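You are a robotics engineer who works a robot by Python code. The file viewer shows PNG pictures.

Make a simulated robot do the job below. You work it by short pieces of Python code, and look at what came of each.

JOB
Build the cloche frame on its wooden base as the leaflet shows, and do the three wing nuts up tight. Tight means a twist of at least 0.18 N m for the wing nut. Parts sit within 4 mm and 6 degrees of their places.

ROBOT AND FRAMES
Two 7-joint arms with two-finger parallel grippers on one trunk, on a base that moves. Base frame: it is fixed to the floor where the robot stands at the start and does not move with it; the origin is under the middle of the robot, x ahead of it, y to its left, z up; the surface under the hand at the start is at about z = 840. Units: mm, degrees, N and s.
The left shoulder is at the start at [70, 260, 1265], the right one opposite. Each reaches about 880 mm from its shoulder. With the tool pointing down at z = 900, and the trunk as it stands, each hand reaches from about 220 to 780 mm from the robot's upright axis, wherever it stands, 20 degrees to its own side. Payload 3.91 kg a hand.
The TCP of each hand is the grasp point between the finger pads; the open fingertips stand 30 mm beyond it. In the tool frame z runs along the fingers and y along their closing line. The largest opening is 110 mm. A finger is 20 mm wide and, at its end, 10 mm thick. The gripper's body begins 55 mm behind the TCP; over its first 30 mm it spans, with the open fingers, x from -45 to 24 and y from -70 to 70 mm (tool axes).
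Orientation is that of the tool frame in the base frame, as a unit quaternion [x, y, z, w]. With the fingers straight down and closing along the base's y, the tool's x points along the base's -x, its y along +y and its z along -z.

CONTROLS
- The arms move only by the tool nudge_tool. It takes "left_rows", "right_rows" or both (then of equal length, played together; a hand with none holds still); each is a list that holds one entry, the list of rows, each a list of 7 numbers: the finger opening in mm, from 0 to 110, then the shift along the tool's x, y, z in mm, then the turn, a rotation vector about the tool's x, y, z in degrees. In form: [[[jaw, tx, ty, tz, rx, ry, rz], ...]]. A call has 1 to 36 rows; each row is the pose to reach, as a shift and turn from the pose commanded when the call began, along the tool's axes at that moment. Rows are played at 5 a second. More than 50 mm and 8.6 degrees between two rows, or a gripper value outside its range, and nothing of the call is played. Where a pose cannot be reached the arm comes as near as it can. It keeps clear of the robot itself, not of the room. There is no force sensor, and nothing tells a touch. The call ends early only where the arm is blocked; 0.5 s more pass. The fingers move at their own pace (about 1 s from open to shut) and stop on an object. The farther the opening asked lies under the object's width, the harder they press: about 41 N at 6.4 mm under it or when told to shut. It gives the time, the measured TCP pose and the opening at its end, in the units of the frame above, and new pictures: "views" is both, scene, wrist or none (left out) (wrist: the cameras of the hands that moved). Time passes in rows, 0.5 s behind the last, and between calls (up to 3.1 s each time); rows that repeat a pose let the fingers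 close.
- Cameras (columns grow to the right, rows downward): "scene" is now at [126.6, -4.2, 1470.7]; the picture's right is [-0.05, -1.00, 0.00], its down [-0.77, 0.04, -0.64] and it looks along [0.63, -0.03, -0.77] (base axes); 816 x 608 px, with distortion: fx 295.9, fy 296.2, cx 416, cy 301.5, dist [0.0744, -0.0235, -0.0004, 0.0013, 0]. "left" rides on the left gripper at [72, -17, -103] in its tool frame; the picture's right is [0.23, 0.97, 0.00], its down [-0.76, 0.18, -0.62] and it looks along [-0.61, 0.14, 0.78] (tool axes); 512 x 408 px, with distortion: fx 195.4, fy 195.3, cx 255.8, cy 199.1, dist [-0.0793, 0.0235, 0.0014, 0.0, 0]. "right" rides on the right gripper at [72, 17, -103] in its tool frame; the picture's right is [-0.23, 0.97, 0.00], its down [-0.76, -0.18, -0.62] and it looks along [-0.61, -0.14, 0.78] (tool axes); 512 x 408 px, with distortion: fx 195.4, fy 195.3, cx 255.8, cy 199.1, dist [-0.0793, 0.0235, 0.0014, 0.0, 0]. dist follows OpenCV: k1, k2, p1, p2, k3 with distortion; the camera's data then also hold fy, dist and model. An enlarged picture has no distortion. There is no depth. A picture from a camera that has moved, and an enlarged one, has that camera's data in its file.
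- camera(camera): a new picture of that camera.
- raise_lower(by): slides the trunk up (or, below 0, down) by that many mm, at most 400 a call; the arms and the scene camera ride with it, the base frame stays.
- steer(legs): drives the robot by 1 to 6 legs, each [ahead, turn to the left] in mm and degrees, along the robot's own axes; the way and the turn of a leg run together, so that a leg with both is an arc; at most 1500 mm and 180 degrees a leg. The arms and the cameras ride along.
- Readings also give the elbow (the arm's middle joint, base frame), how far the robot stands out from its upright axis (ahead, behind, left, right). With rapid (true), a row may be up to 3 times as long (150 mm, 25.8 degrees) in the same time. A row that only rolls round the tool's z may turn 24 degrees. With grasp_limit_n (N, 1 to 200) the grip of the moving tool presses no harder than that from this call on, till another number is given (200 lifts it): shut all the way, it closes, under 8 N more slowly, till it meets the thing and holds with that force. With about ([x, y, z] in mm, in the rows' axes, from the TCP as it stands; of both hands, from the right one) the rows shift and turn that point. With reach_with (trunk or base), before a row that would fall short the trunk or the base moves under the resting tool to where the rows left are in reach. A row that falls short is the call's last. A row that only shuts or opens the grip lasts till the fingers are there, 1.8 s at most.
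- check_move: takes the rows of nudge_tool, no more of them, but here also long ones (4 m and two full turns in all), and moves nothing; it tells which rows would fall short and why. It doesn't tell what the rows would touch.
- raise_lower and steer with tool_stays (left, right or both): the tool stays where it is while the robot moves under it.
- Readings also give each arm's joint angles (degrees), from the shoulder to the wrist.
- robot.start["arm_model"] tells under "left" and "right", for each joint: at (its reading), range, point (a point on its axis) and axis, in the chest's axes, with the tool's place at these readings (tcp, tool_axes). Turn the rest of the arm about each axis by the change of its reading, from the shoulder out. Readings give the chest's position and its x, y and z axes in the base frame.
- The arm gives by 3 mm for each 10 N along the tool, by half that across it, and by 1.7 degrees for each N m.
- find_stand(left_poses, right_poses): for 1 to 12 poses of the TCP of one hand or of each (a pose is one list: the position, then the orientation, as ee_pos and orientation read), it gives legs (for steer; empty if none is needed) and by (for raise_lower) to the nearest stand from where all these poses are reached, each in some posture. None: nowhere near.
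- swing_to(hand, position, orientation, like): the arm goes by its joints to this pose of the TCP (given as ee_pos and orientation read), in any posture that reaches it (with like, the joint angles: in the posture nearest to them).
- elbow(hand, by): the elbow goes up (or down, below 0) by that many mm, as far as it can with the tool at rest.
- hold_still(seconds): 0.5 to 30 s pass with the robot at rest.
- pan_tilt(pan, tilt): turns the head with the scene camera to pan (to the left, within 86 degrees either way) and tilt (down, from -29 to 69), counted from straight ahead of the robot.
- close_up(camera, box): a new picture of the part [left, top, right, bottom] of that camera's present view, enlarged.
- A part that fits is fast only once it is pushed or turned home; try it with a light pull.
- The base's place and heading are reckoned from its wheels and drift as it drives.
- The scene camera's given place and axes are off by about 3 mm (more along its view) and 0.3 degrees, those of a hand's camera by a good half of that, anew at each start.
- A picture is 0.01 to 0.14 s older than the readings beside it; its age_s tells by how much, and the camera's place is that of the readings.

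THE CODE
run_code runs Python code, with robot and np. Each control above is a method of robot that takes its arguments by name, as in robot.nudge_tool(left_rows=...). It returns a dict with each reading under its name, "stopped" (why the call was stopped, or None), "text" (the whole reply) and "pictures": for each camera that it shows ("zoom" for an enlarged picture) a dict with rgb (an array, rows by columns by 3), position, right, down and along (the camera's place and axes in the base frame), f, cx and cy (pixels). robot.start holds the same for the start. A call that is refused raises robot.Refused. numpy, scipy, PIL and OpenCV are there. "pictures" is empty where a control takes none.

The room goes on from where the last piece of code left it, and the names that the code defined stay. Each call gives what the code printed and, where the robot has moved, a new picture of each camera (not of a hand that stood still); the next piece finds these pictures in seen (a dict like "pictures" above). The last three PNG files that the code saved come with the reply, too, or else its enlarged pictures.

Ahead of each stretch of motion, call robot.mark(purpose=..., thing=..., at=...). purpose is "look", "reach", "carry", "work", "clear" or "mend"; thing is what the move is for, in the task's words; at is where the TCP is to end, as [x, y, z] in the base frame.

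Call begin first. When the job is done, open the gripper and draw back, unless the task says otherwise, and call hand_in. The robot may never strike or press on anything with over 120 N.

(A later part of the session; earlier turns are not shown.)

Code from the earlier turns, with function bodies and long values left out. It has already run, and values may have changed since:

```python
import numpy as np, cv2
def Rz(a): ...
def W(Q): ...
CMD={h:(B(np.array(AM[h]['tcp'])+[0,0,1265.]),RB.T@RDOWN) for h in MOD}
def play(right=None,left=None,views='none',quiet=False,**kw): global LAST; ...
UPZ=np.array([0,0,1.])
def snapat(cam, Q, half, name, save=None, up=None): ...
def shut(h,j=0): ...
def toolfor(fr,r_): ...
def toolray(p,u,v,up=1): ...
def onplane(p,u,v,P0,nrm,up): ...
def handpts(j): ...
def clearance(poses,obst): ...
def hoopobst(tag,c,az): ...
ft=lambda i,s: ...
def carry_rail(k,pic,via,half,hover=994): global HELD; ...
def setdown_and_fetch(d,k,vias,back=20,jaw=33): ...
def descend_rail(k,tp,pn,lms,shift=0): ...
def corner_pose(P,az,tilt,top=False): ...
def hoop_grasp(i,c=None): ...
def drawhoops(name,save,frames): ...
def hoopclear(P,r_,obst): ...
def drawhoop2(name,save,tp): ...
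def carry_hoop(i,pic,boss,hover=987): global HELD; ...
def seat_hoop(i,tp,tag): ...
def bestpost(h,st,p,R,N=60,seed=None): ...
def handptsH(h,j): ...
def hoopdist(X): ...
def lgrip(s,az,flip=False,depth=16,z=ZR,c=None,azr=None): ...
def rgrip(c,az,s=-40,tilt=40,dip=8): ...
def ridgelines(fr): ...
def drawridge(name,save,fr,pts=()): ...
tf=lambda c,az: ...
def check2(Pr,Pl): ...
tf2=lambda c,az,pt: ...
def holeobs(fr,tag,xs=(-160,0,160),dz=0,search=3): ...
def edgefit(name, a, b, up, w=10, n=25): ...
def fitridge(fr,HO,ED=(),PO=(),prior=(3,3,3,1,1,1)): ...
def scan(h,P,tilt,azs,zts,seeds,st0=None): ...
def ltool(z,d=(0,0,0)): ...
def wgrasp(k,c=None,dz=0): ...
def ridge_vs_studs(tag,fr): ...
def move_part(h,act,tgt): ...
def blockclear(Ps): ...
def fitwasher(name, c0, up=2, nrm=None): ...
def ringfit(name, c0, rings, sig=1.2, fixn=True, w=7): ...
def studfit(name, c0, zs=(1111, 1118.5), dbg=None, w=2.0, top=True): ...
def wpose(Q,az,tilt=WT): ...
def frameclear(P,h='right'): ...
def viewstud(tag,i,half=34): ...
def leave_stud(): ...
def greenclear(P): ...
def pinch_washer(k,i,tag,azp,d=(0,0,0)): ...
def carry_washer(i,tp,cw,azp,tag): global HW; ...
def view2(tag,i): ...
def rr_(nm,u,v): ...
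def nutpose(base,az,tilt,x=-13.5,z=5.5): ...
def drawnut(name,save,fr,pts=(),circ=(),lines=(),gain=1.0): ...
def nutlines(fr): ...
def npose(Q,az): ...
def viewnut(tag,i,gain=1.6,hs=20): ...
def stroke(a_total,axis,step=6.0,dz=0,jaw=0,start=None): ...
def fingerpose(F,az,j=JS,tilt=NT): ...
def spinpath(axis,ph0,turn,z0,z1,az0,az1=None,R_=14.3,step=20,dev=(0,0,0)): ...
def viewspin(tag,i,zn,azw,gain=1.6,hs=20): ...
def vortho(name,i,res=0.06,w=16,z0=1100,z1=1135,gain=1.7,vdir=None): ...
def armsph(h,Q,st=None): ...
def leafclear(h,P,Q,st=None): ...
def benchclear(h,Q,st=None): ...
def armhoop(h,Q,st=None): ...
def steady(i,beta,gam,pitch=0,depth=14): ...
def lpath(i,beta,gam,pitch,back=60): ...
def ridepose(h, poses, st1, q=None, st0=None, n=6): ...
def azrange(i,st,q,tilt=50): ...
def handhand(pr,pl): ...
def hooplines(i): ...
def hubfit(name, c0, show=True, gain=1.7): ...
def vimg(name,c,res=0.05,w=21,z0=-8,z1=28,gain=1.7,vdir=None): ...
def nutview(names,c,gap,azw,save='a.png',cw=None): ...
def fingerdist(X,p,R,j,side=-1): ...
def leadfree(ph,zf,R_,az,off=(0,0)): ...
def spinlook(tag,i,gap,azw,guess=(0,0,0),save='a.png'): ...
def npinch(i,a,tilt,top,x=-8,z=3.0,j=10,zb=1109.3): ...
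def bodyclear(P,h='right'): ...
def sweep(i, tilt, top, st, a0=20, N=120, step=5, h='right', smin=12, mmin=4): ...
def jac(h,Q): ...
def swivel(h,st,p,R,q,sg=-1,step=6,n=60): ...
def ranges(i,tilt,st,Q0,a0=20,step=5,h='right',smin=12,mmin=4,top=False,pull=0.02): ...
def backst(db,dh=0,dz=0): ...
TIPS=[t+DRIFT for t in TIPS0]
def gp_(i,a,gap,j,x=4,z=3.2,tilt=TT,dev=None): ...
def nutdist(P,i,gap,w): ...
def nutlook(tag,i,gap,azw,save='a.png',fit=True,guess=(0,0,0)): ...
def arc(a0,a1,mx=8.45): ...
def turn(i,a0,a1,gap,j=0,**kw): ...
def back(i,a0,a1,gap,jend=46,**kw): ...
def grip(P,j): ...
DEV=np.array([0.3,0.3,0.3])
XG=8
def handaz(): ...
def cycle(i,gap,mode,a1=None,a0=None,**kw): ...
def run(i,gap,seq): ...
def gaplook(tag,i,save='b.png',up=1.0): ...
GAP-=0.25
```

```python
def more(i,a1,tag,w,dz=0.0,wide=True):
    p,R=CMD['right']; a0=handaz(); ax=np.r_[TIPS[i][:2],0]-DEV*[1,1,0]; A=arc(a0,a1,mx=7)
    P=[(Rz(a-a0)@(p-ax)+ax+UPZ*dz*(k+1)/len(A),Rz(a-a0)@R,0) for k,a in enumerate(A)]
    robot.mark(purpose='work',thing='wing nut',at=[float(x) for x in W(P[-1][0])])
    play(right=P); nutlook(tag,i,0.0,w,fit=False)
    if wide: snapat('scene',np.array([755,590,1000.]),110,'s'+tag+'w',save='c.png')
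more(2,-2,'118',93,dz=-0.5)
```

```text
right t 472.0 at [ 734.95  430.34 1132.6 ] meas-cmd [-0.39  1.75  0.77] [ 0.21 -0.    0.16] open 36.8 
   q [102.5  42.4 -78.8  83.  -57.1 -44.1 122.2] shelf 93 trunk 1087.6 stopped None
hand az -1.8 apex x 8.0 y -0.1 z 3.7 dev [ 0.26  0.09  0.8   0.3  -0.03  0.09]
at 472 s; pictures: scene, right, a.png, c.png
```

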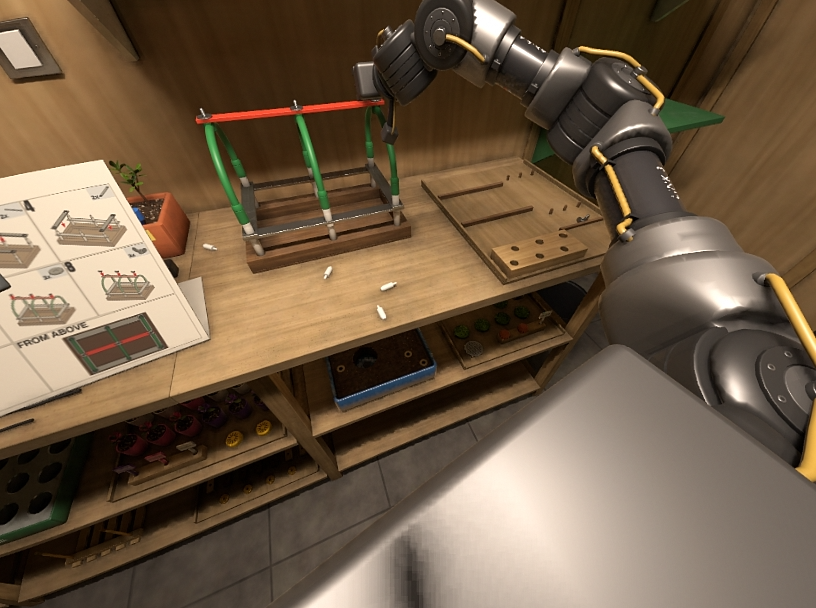

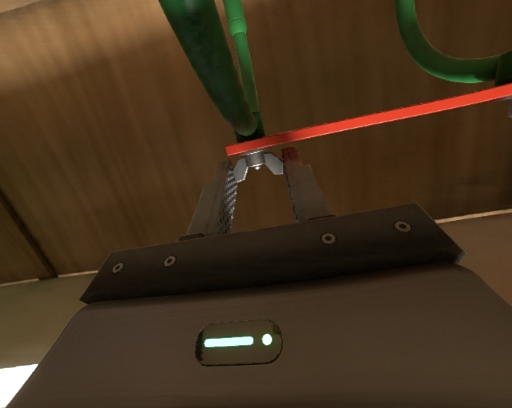

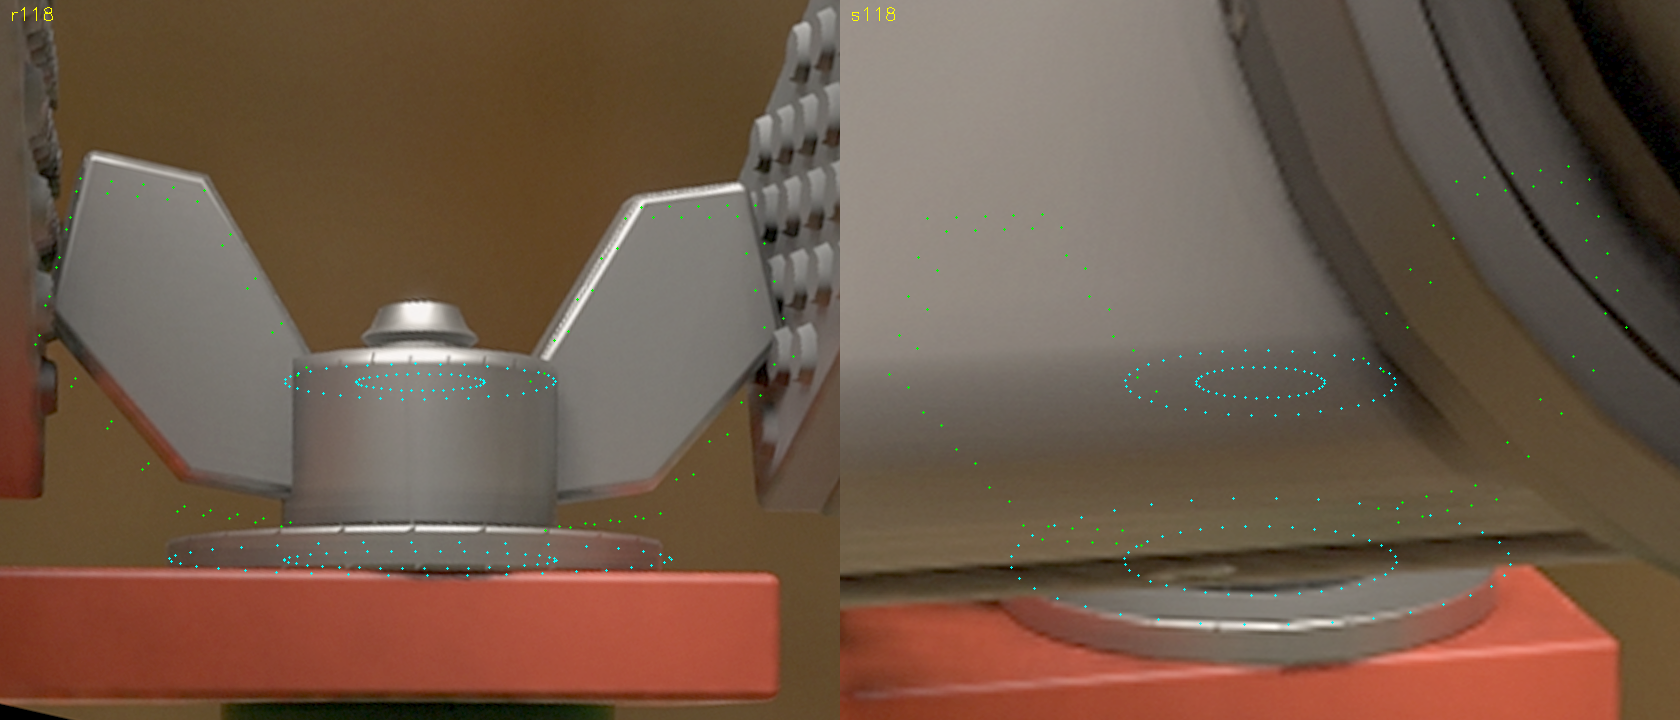

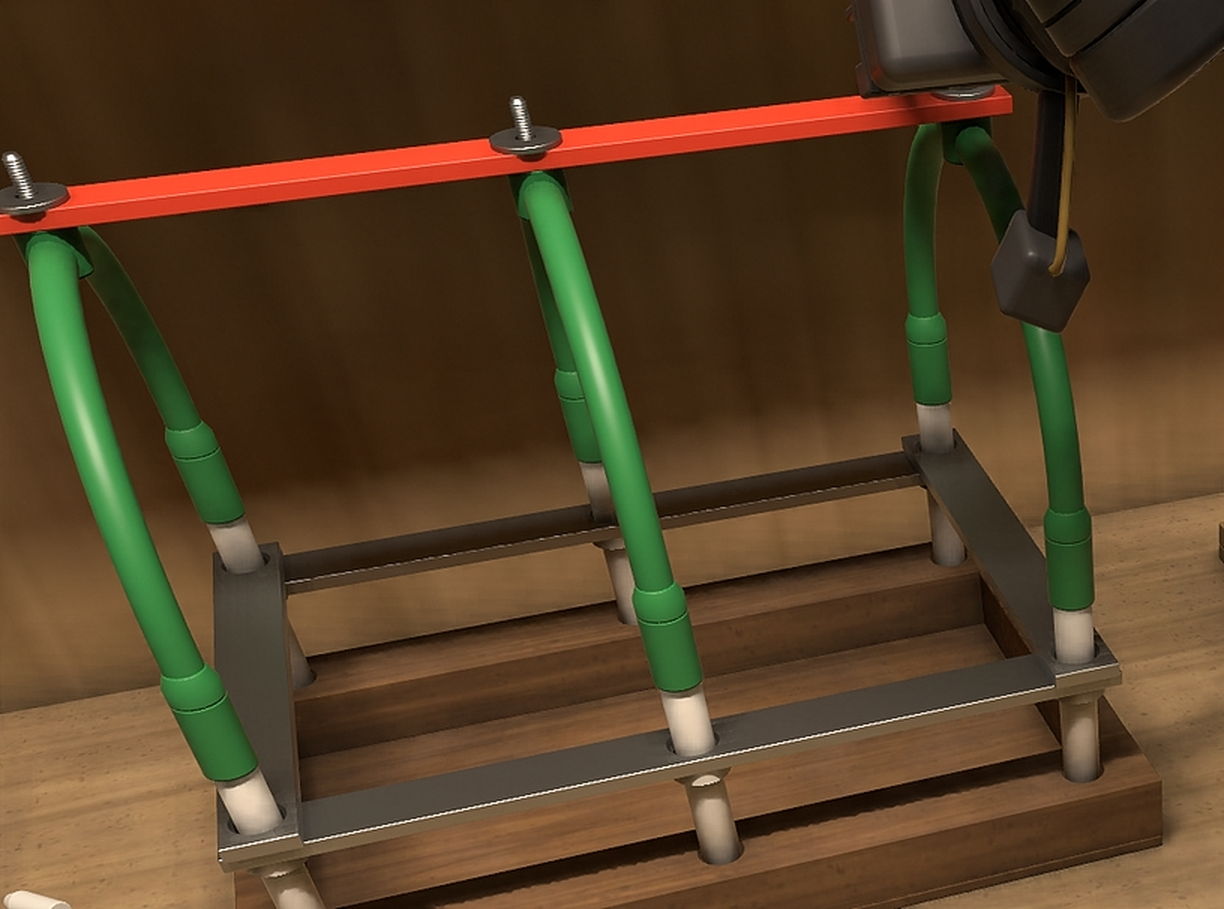

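```python
more(2,-26,'119',70)
```

```text
right t 473.6 at [ 737.52  436.39 1131.1 ] meas-cmd [ 0.49  1.04 -0.73] [ 0.14  0.1  -0.3 ] open 36.8 
   q [104.1  25.7 -78.6  65.1 -82.3 -62.  149.4] shelf 74 trunk 1087.1 stopped None
hand az -26.2 apex x 7.9 y -0.0 z 3.0 dev [ 0.24  0.32  0.16  0.19  0.06 -0.25]
at 474 s; pictures: scene, right, a.png, c.png
```

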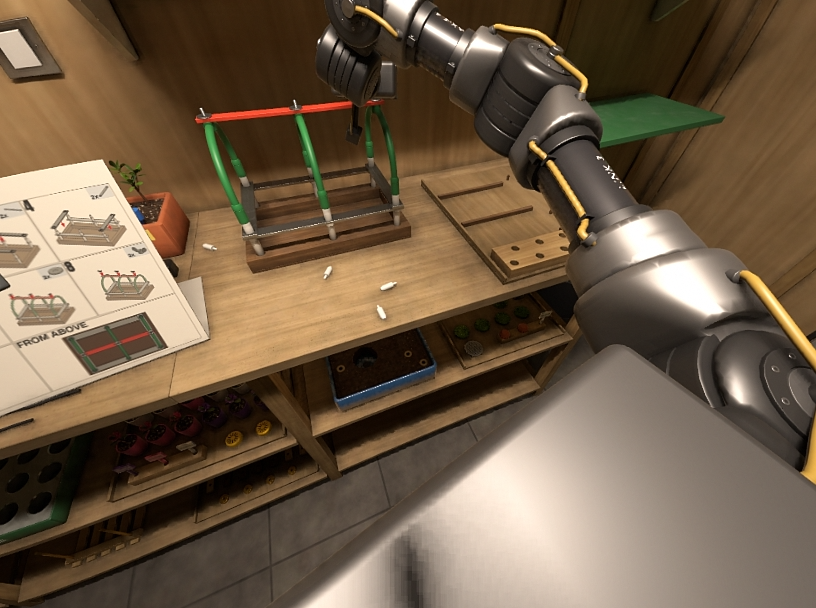

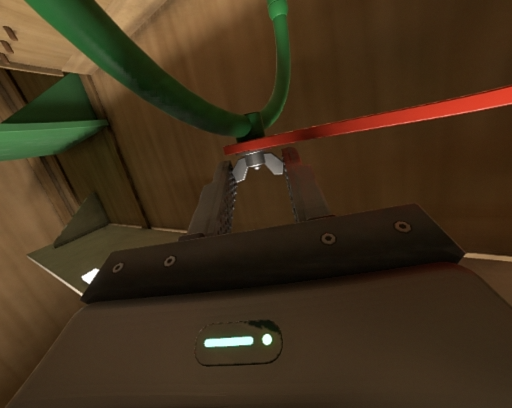

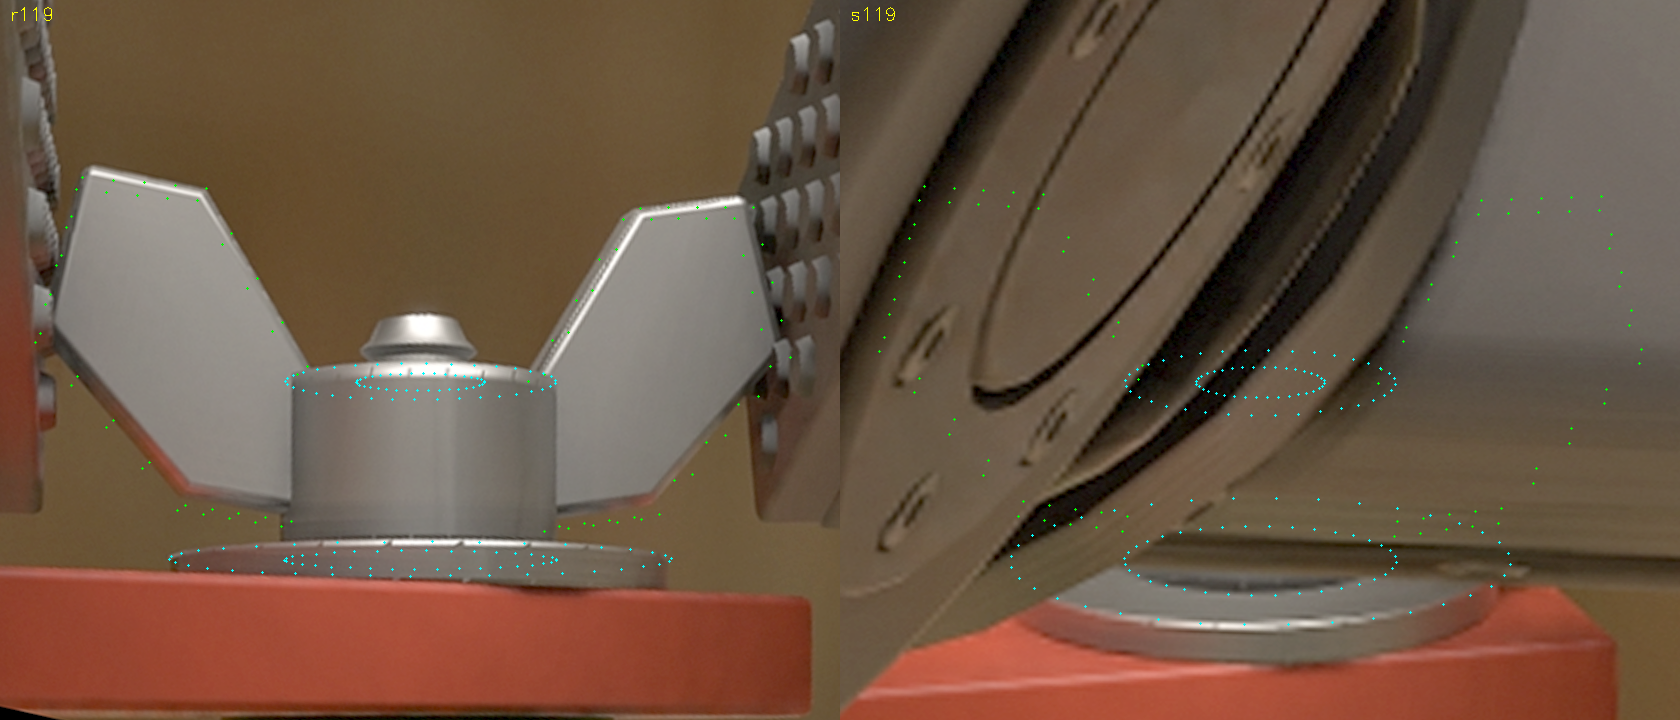

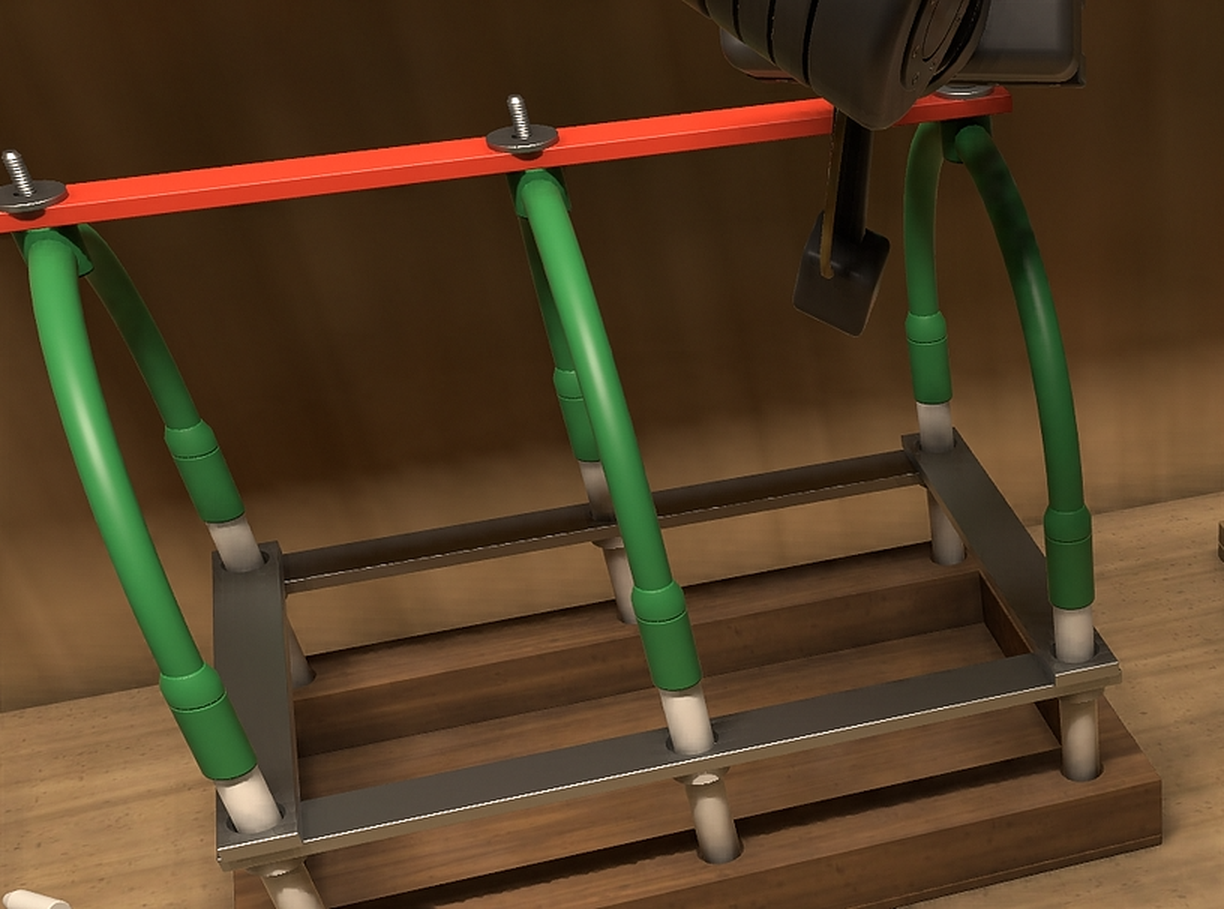

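```python
A_HI=66
robot.mark(purpose='work',thing='wing nut',at=[float(x) for x in W(gp_(2,26,0.6,0,x=XG)[0])])
o=cycle(2,0.0,'hub',a1=26)
c,tp=nutlook('120',2,0.0,30,fit=False)
z=snapat('scene',np.array([755,590,1000.]),110,'s120w',save='c.png')
```

```text
hub t 479.5 open 12.7 dev [ 0.8  1.2  0.7  0.2 -0.   0.3] q [ 96.  50. -68.  77. -46. -12.  93.] trunk 1087.4 shelf 42
hand az 26.4 apex x 9.7 y 0.8 z 4.5 dev [ 1.46  1.61  1.1   0.22 -0.01  0.3 ]
at 480 s; pictures: scene, right, a.png, c.png
```

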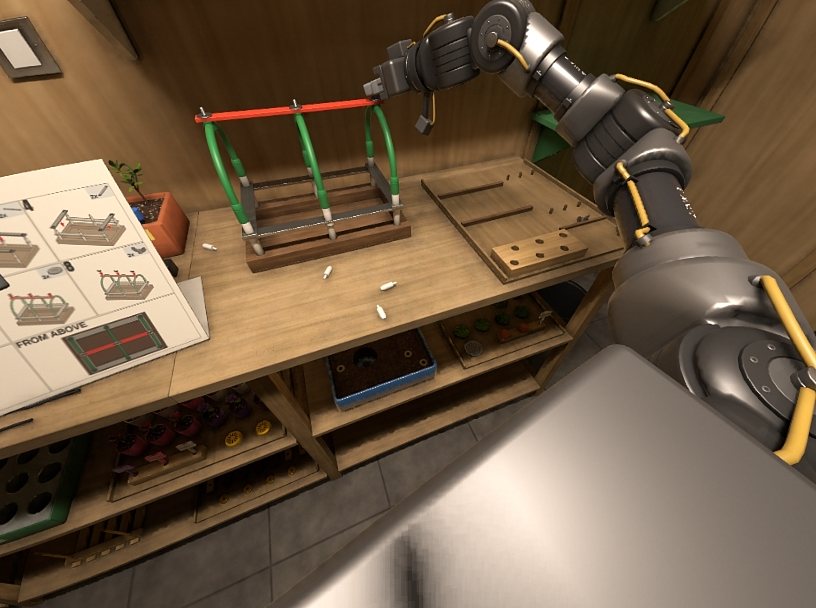

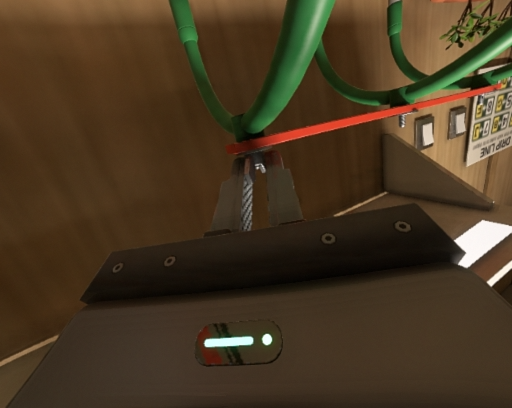

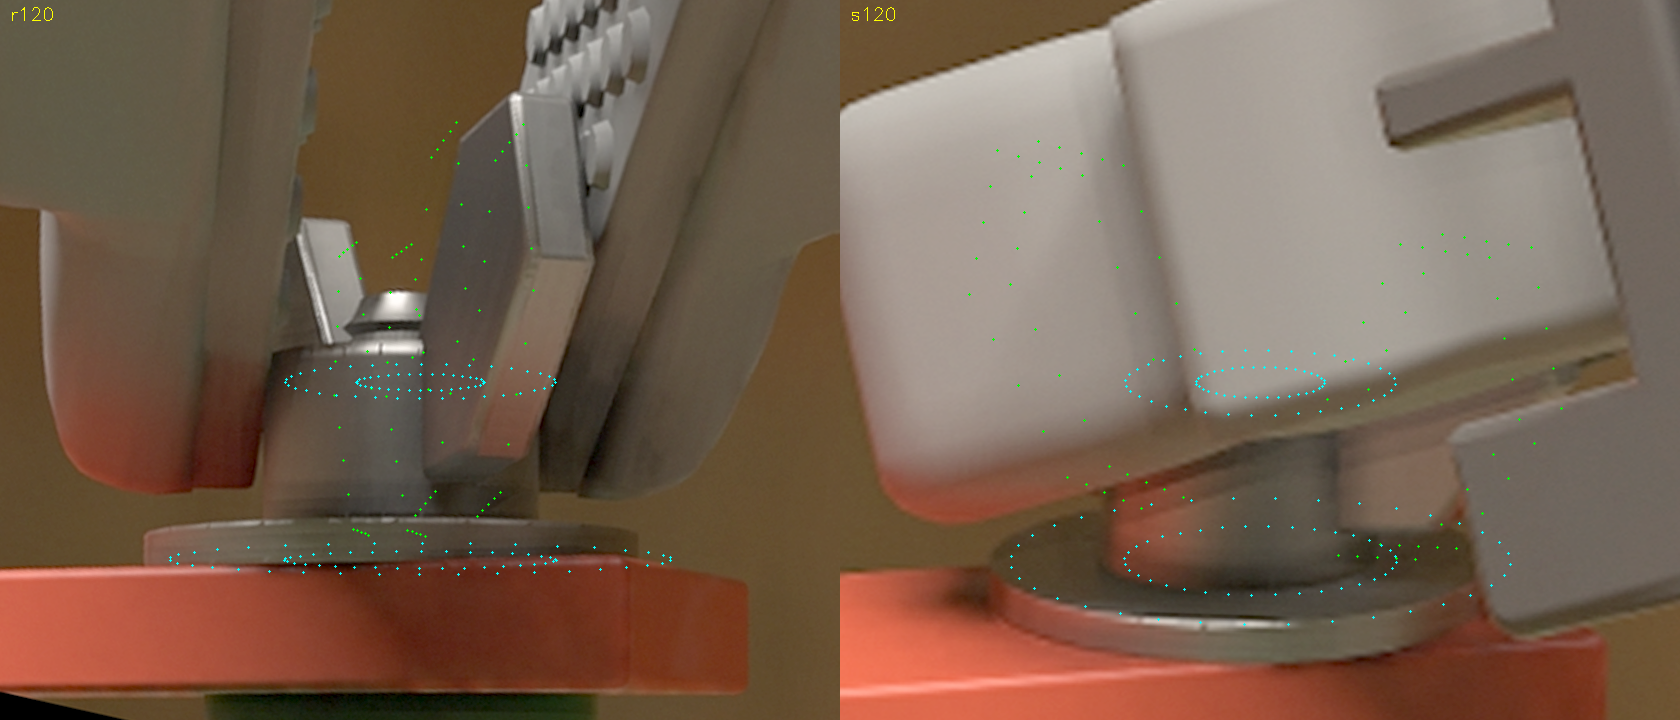

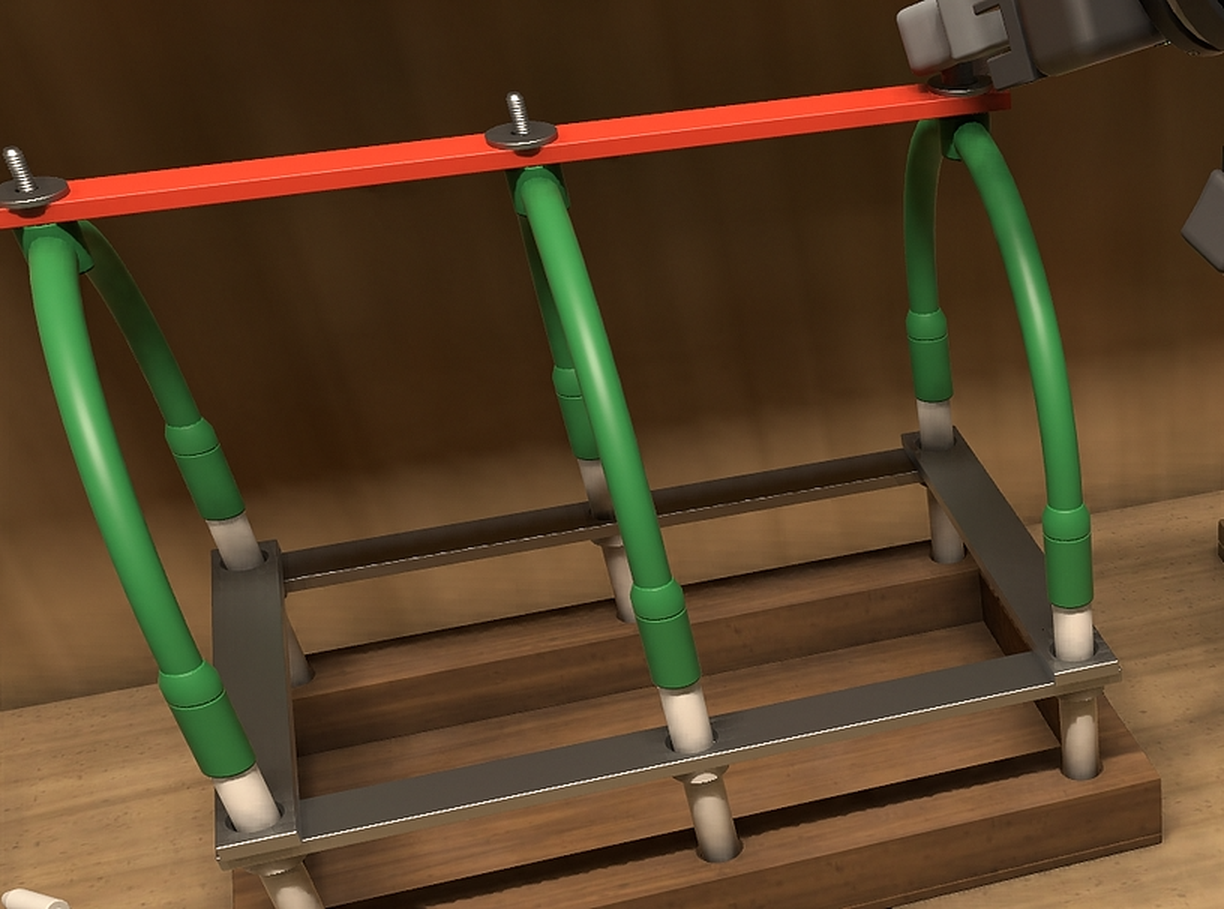

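```python
more(2,6,'121',25,dz=-0.3)
```

```text
right t 481.1 at [ 735.58  426.82 1131.5 ] meas-cmd [ 0.16  0.57 -0.55] [0.31 0.03 0.33] open 12.8 
   q [ 96.8  45.4 -69.3  83.4 -53.3 -38.  109.5] shelf 89 trunk 1087.4 stopped None
hand az 6.5 apex x 8.5 y 0.8 z 3.8 dev [0.76 0.98 0.75 0.29 0.04 0.4 ]
at 481 s; pictures: scene, right, a.png, c.png
```

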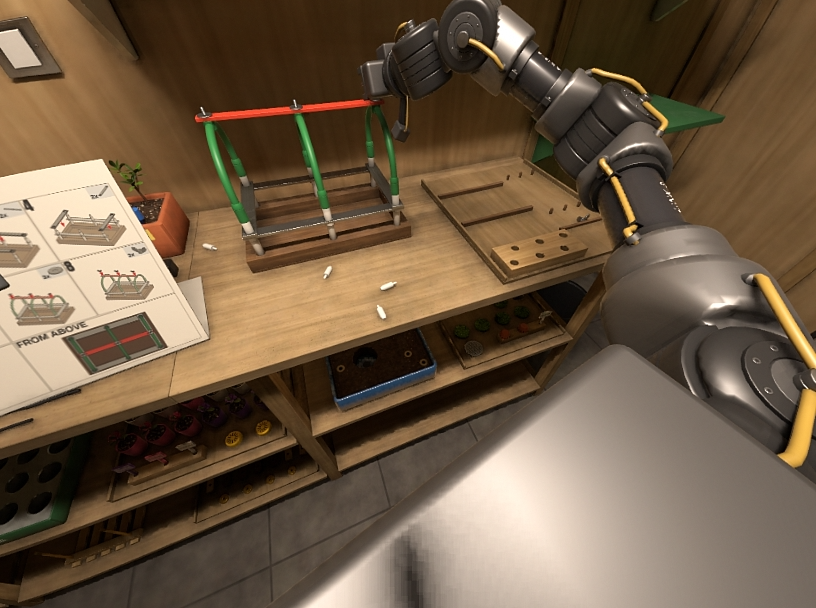

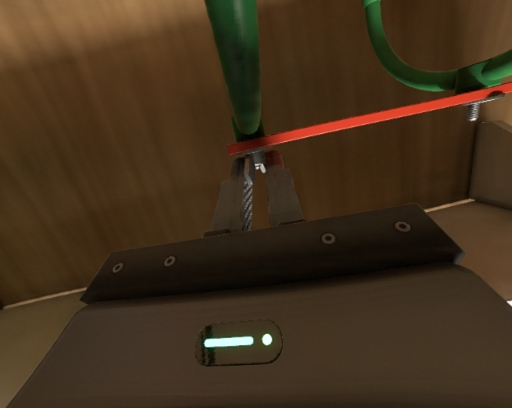

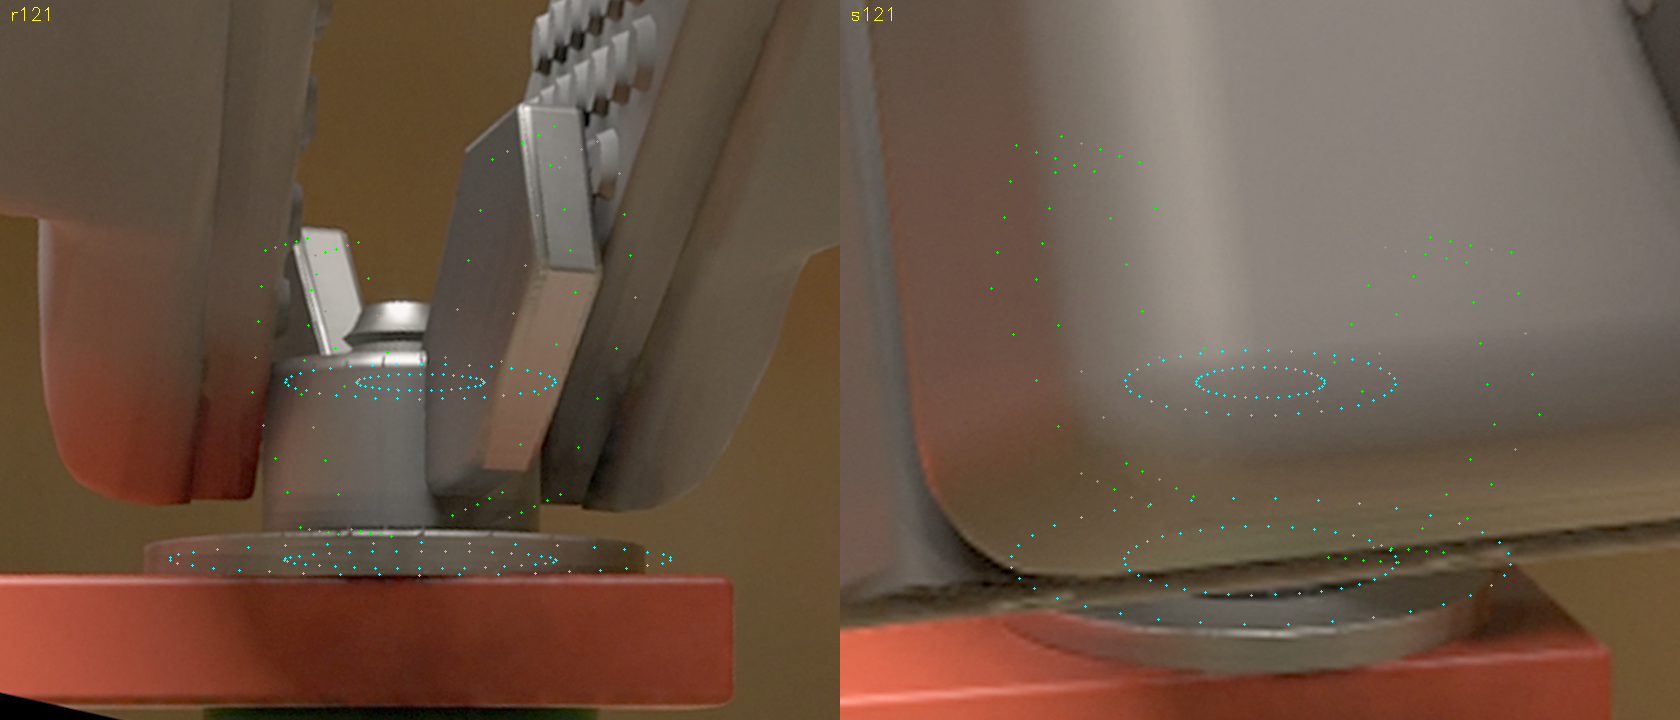

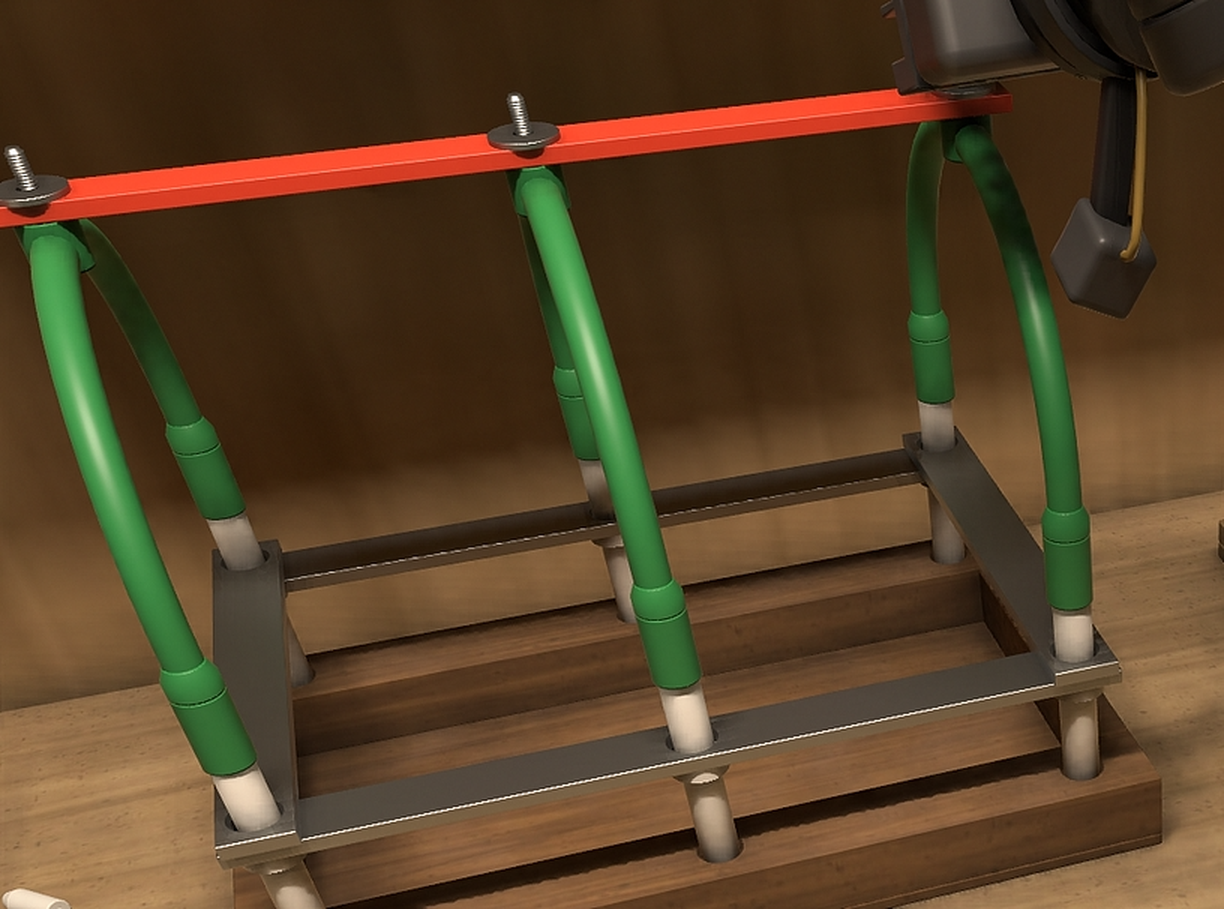

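```python
more(2,-12,'122',8)
```

```text
right t 482.5 at [ 736.16  432.74 1132.5 ] meas-cmd [0.46 1.25 0.45] [0.44 0.23 0.55] open 13.0 
   q [ 99.1  36.2 -70.4  78.3 -68.6 -56.1 128.9] shelf 88 trunk 1086.4 stopped None
hand az -11.3 apex x 7.4 y 0.9 z 3.6 dev [-0.09  1.    0.58  0.42  0.13  0.58]
at 483 s; pictures: scene, right, a.png, c.png
```

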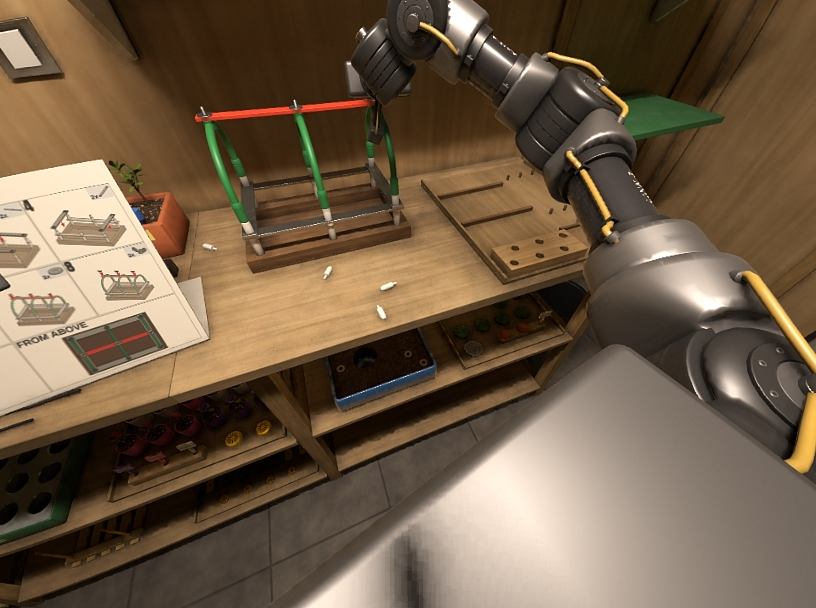

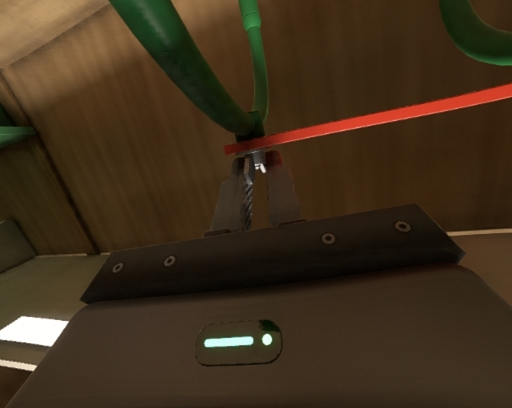

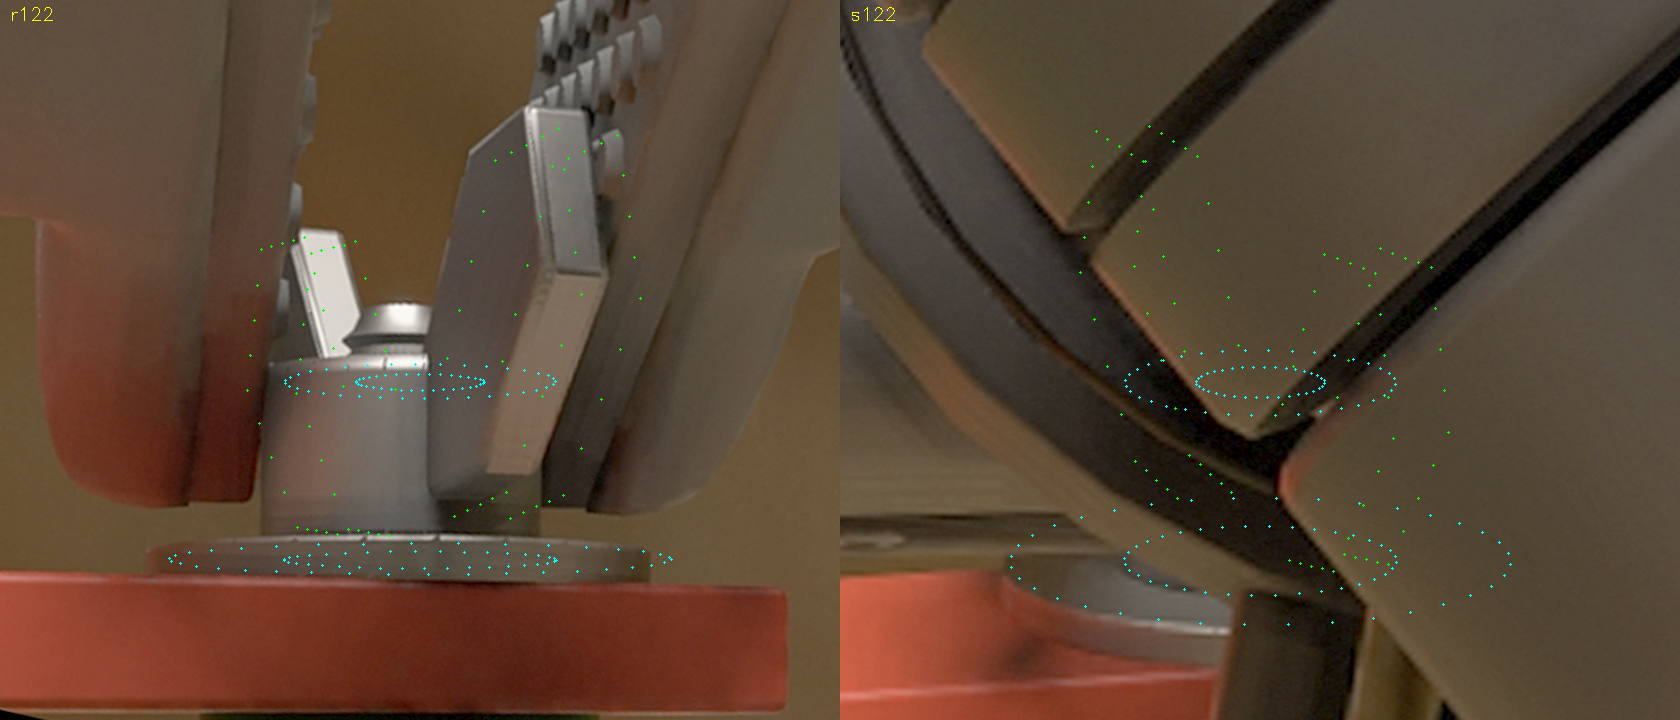

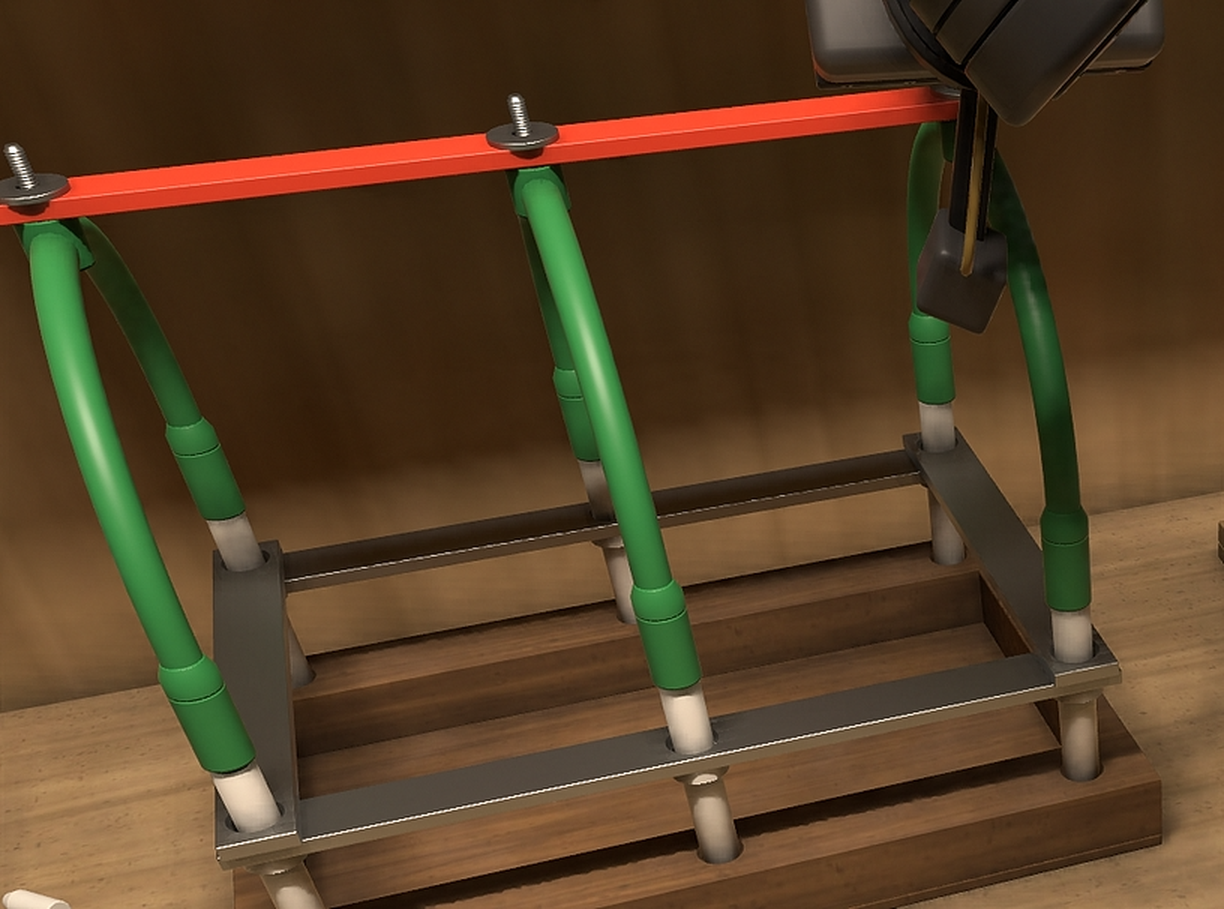

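```python
more(2,-23,'123',-3)
```

```text
right t 483.5 at [ 736.79  435.24 1132.6 ] meas-cmd [0.12 0.69 0.55] [0.47 0.17 0.72] open 13.0 
   q [ 99.7  28.7 -69.1  69.2 -79.7 -65.1 140.3] shelf 81 trunk 1086.4 stopped None
hand az -22.0 apex x 7.4 y 0.4 z 3.8 dev [-0.09  0.51  0.89  0.47  0.16  0.83]
at 483 s; pictures: scene, right, a.png, c.png
```

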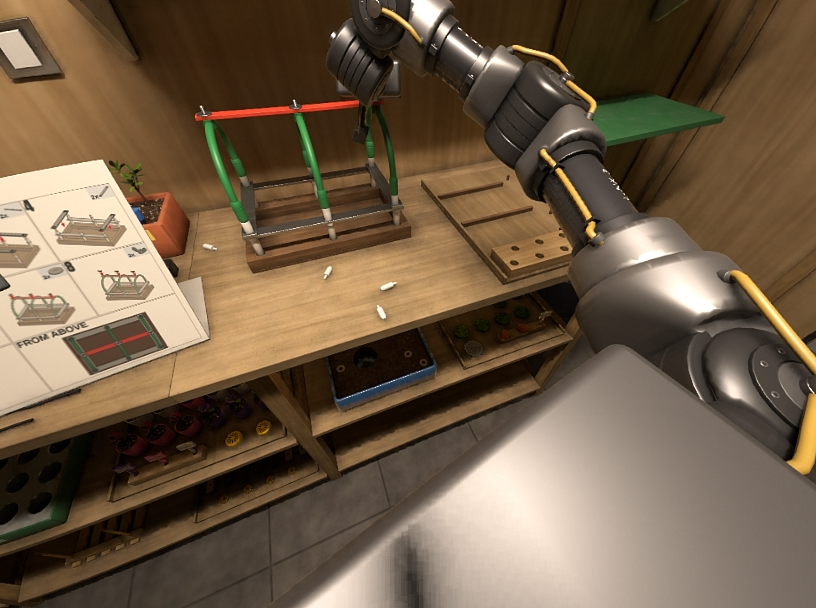

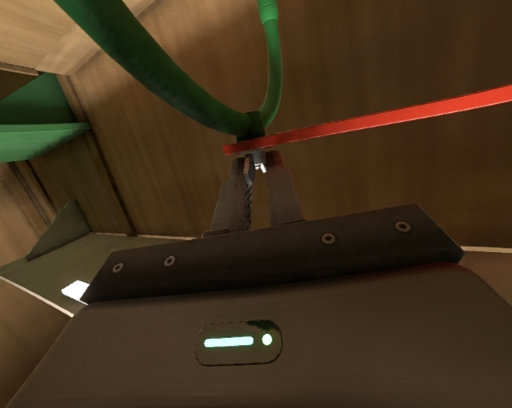

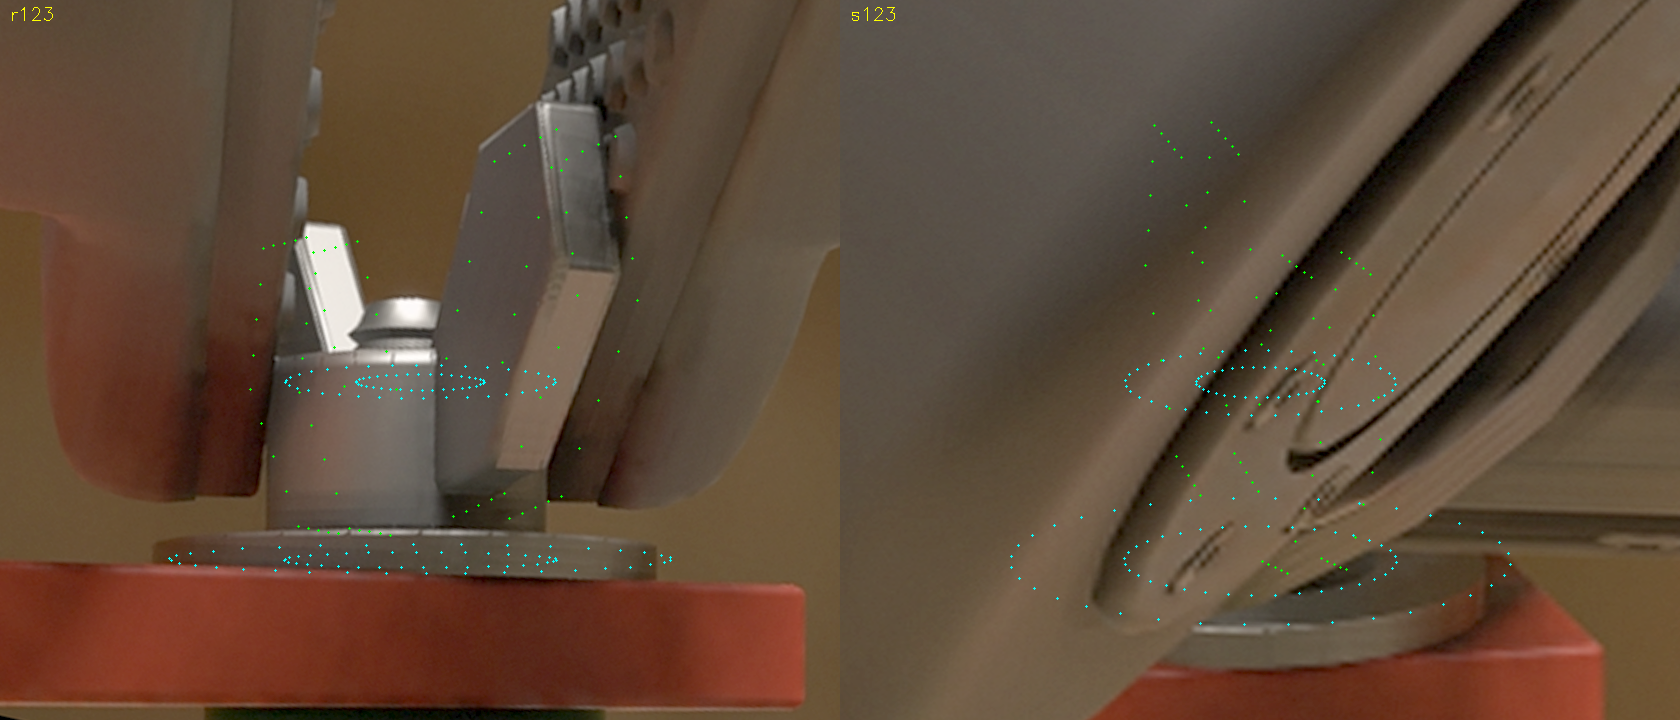

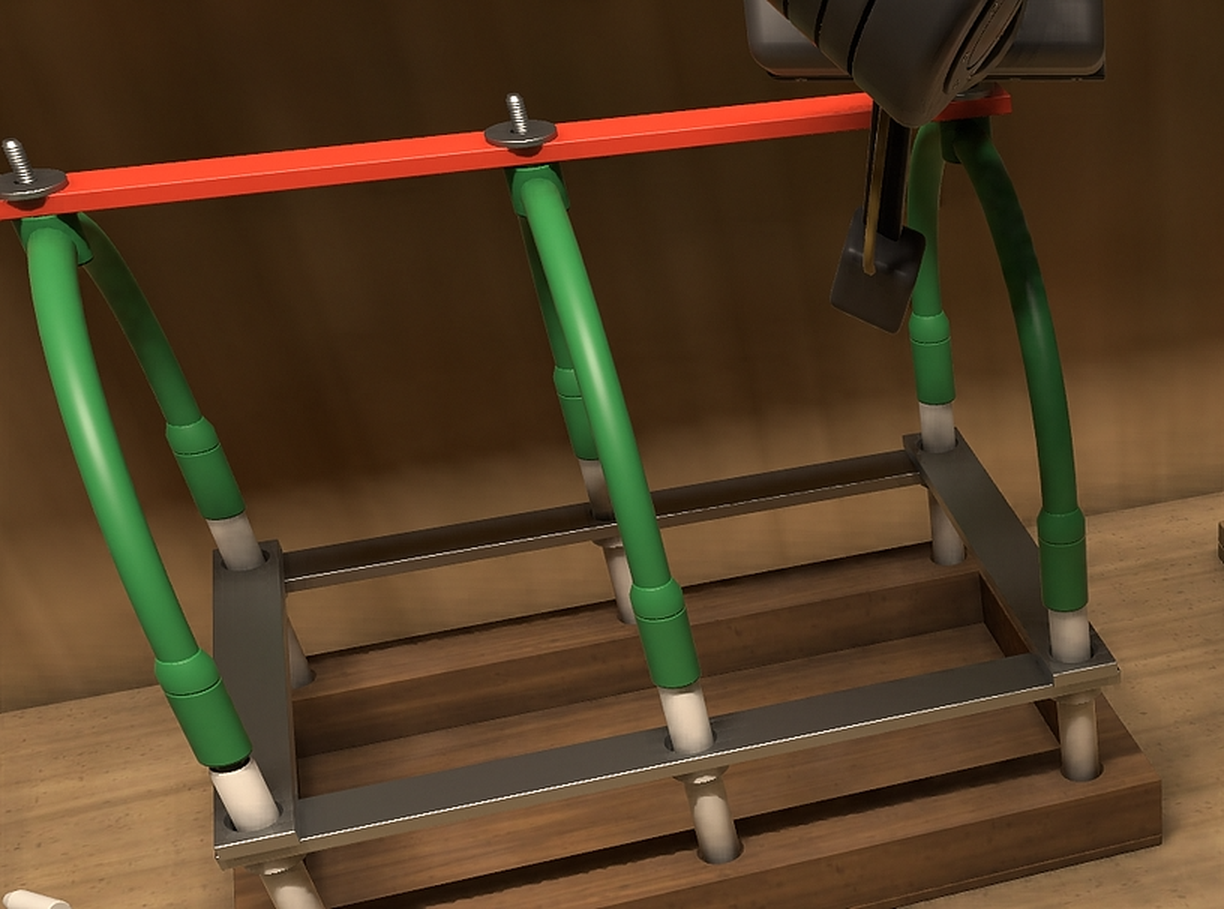

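```python
robot.mark(purpose='clear',thing='wing nut',at=[float(x) for x in W(CMD['right'][0])])
play(right=shut('right',26),grasp_limit_n=200)
c,tp=nutlook('124',2,0.0,-5,fit=False)
z=snapat('scene',np.array([755,590,1000.]),115,'s124w',save='c.png')
z=snapat('scene',np.array([470,-30,850.]),40,'s124t',save='b.png')
```

```text
right t 484.3 at [ 739.01  434.5  1131.8 ] meas-cmd [ 2.35 -0.05 -0.25] [ 0.08  0.39 -0.17] open 26.0 
   q [ 99.8  27.7 -69.3  67.7 -80.3 -65.9 140.7] shelf 78 trunk 1086.4 stopped None
hand az -23.2 apex x 8.9 y 0.5 z 2.7 dev [ 1.48  0.45 -0.22  0.06  0.36 -0.18]
at 484 s; pictures: scene, right, a.png, c.png, b.png
```

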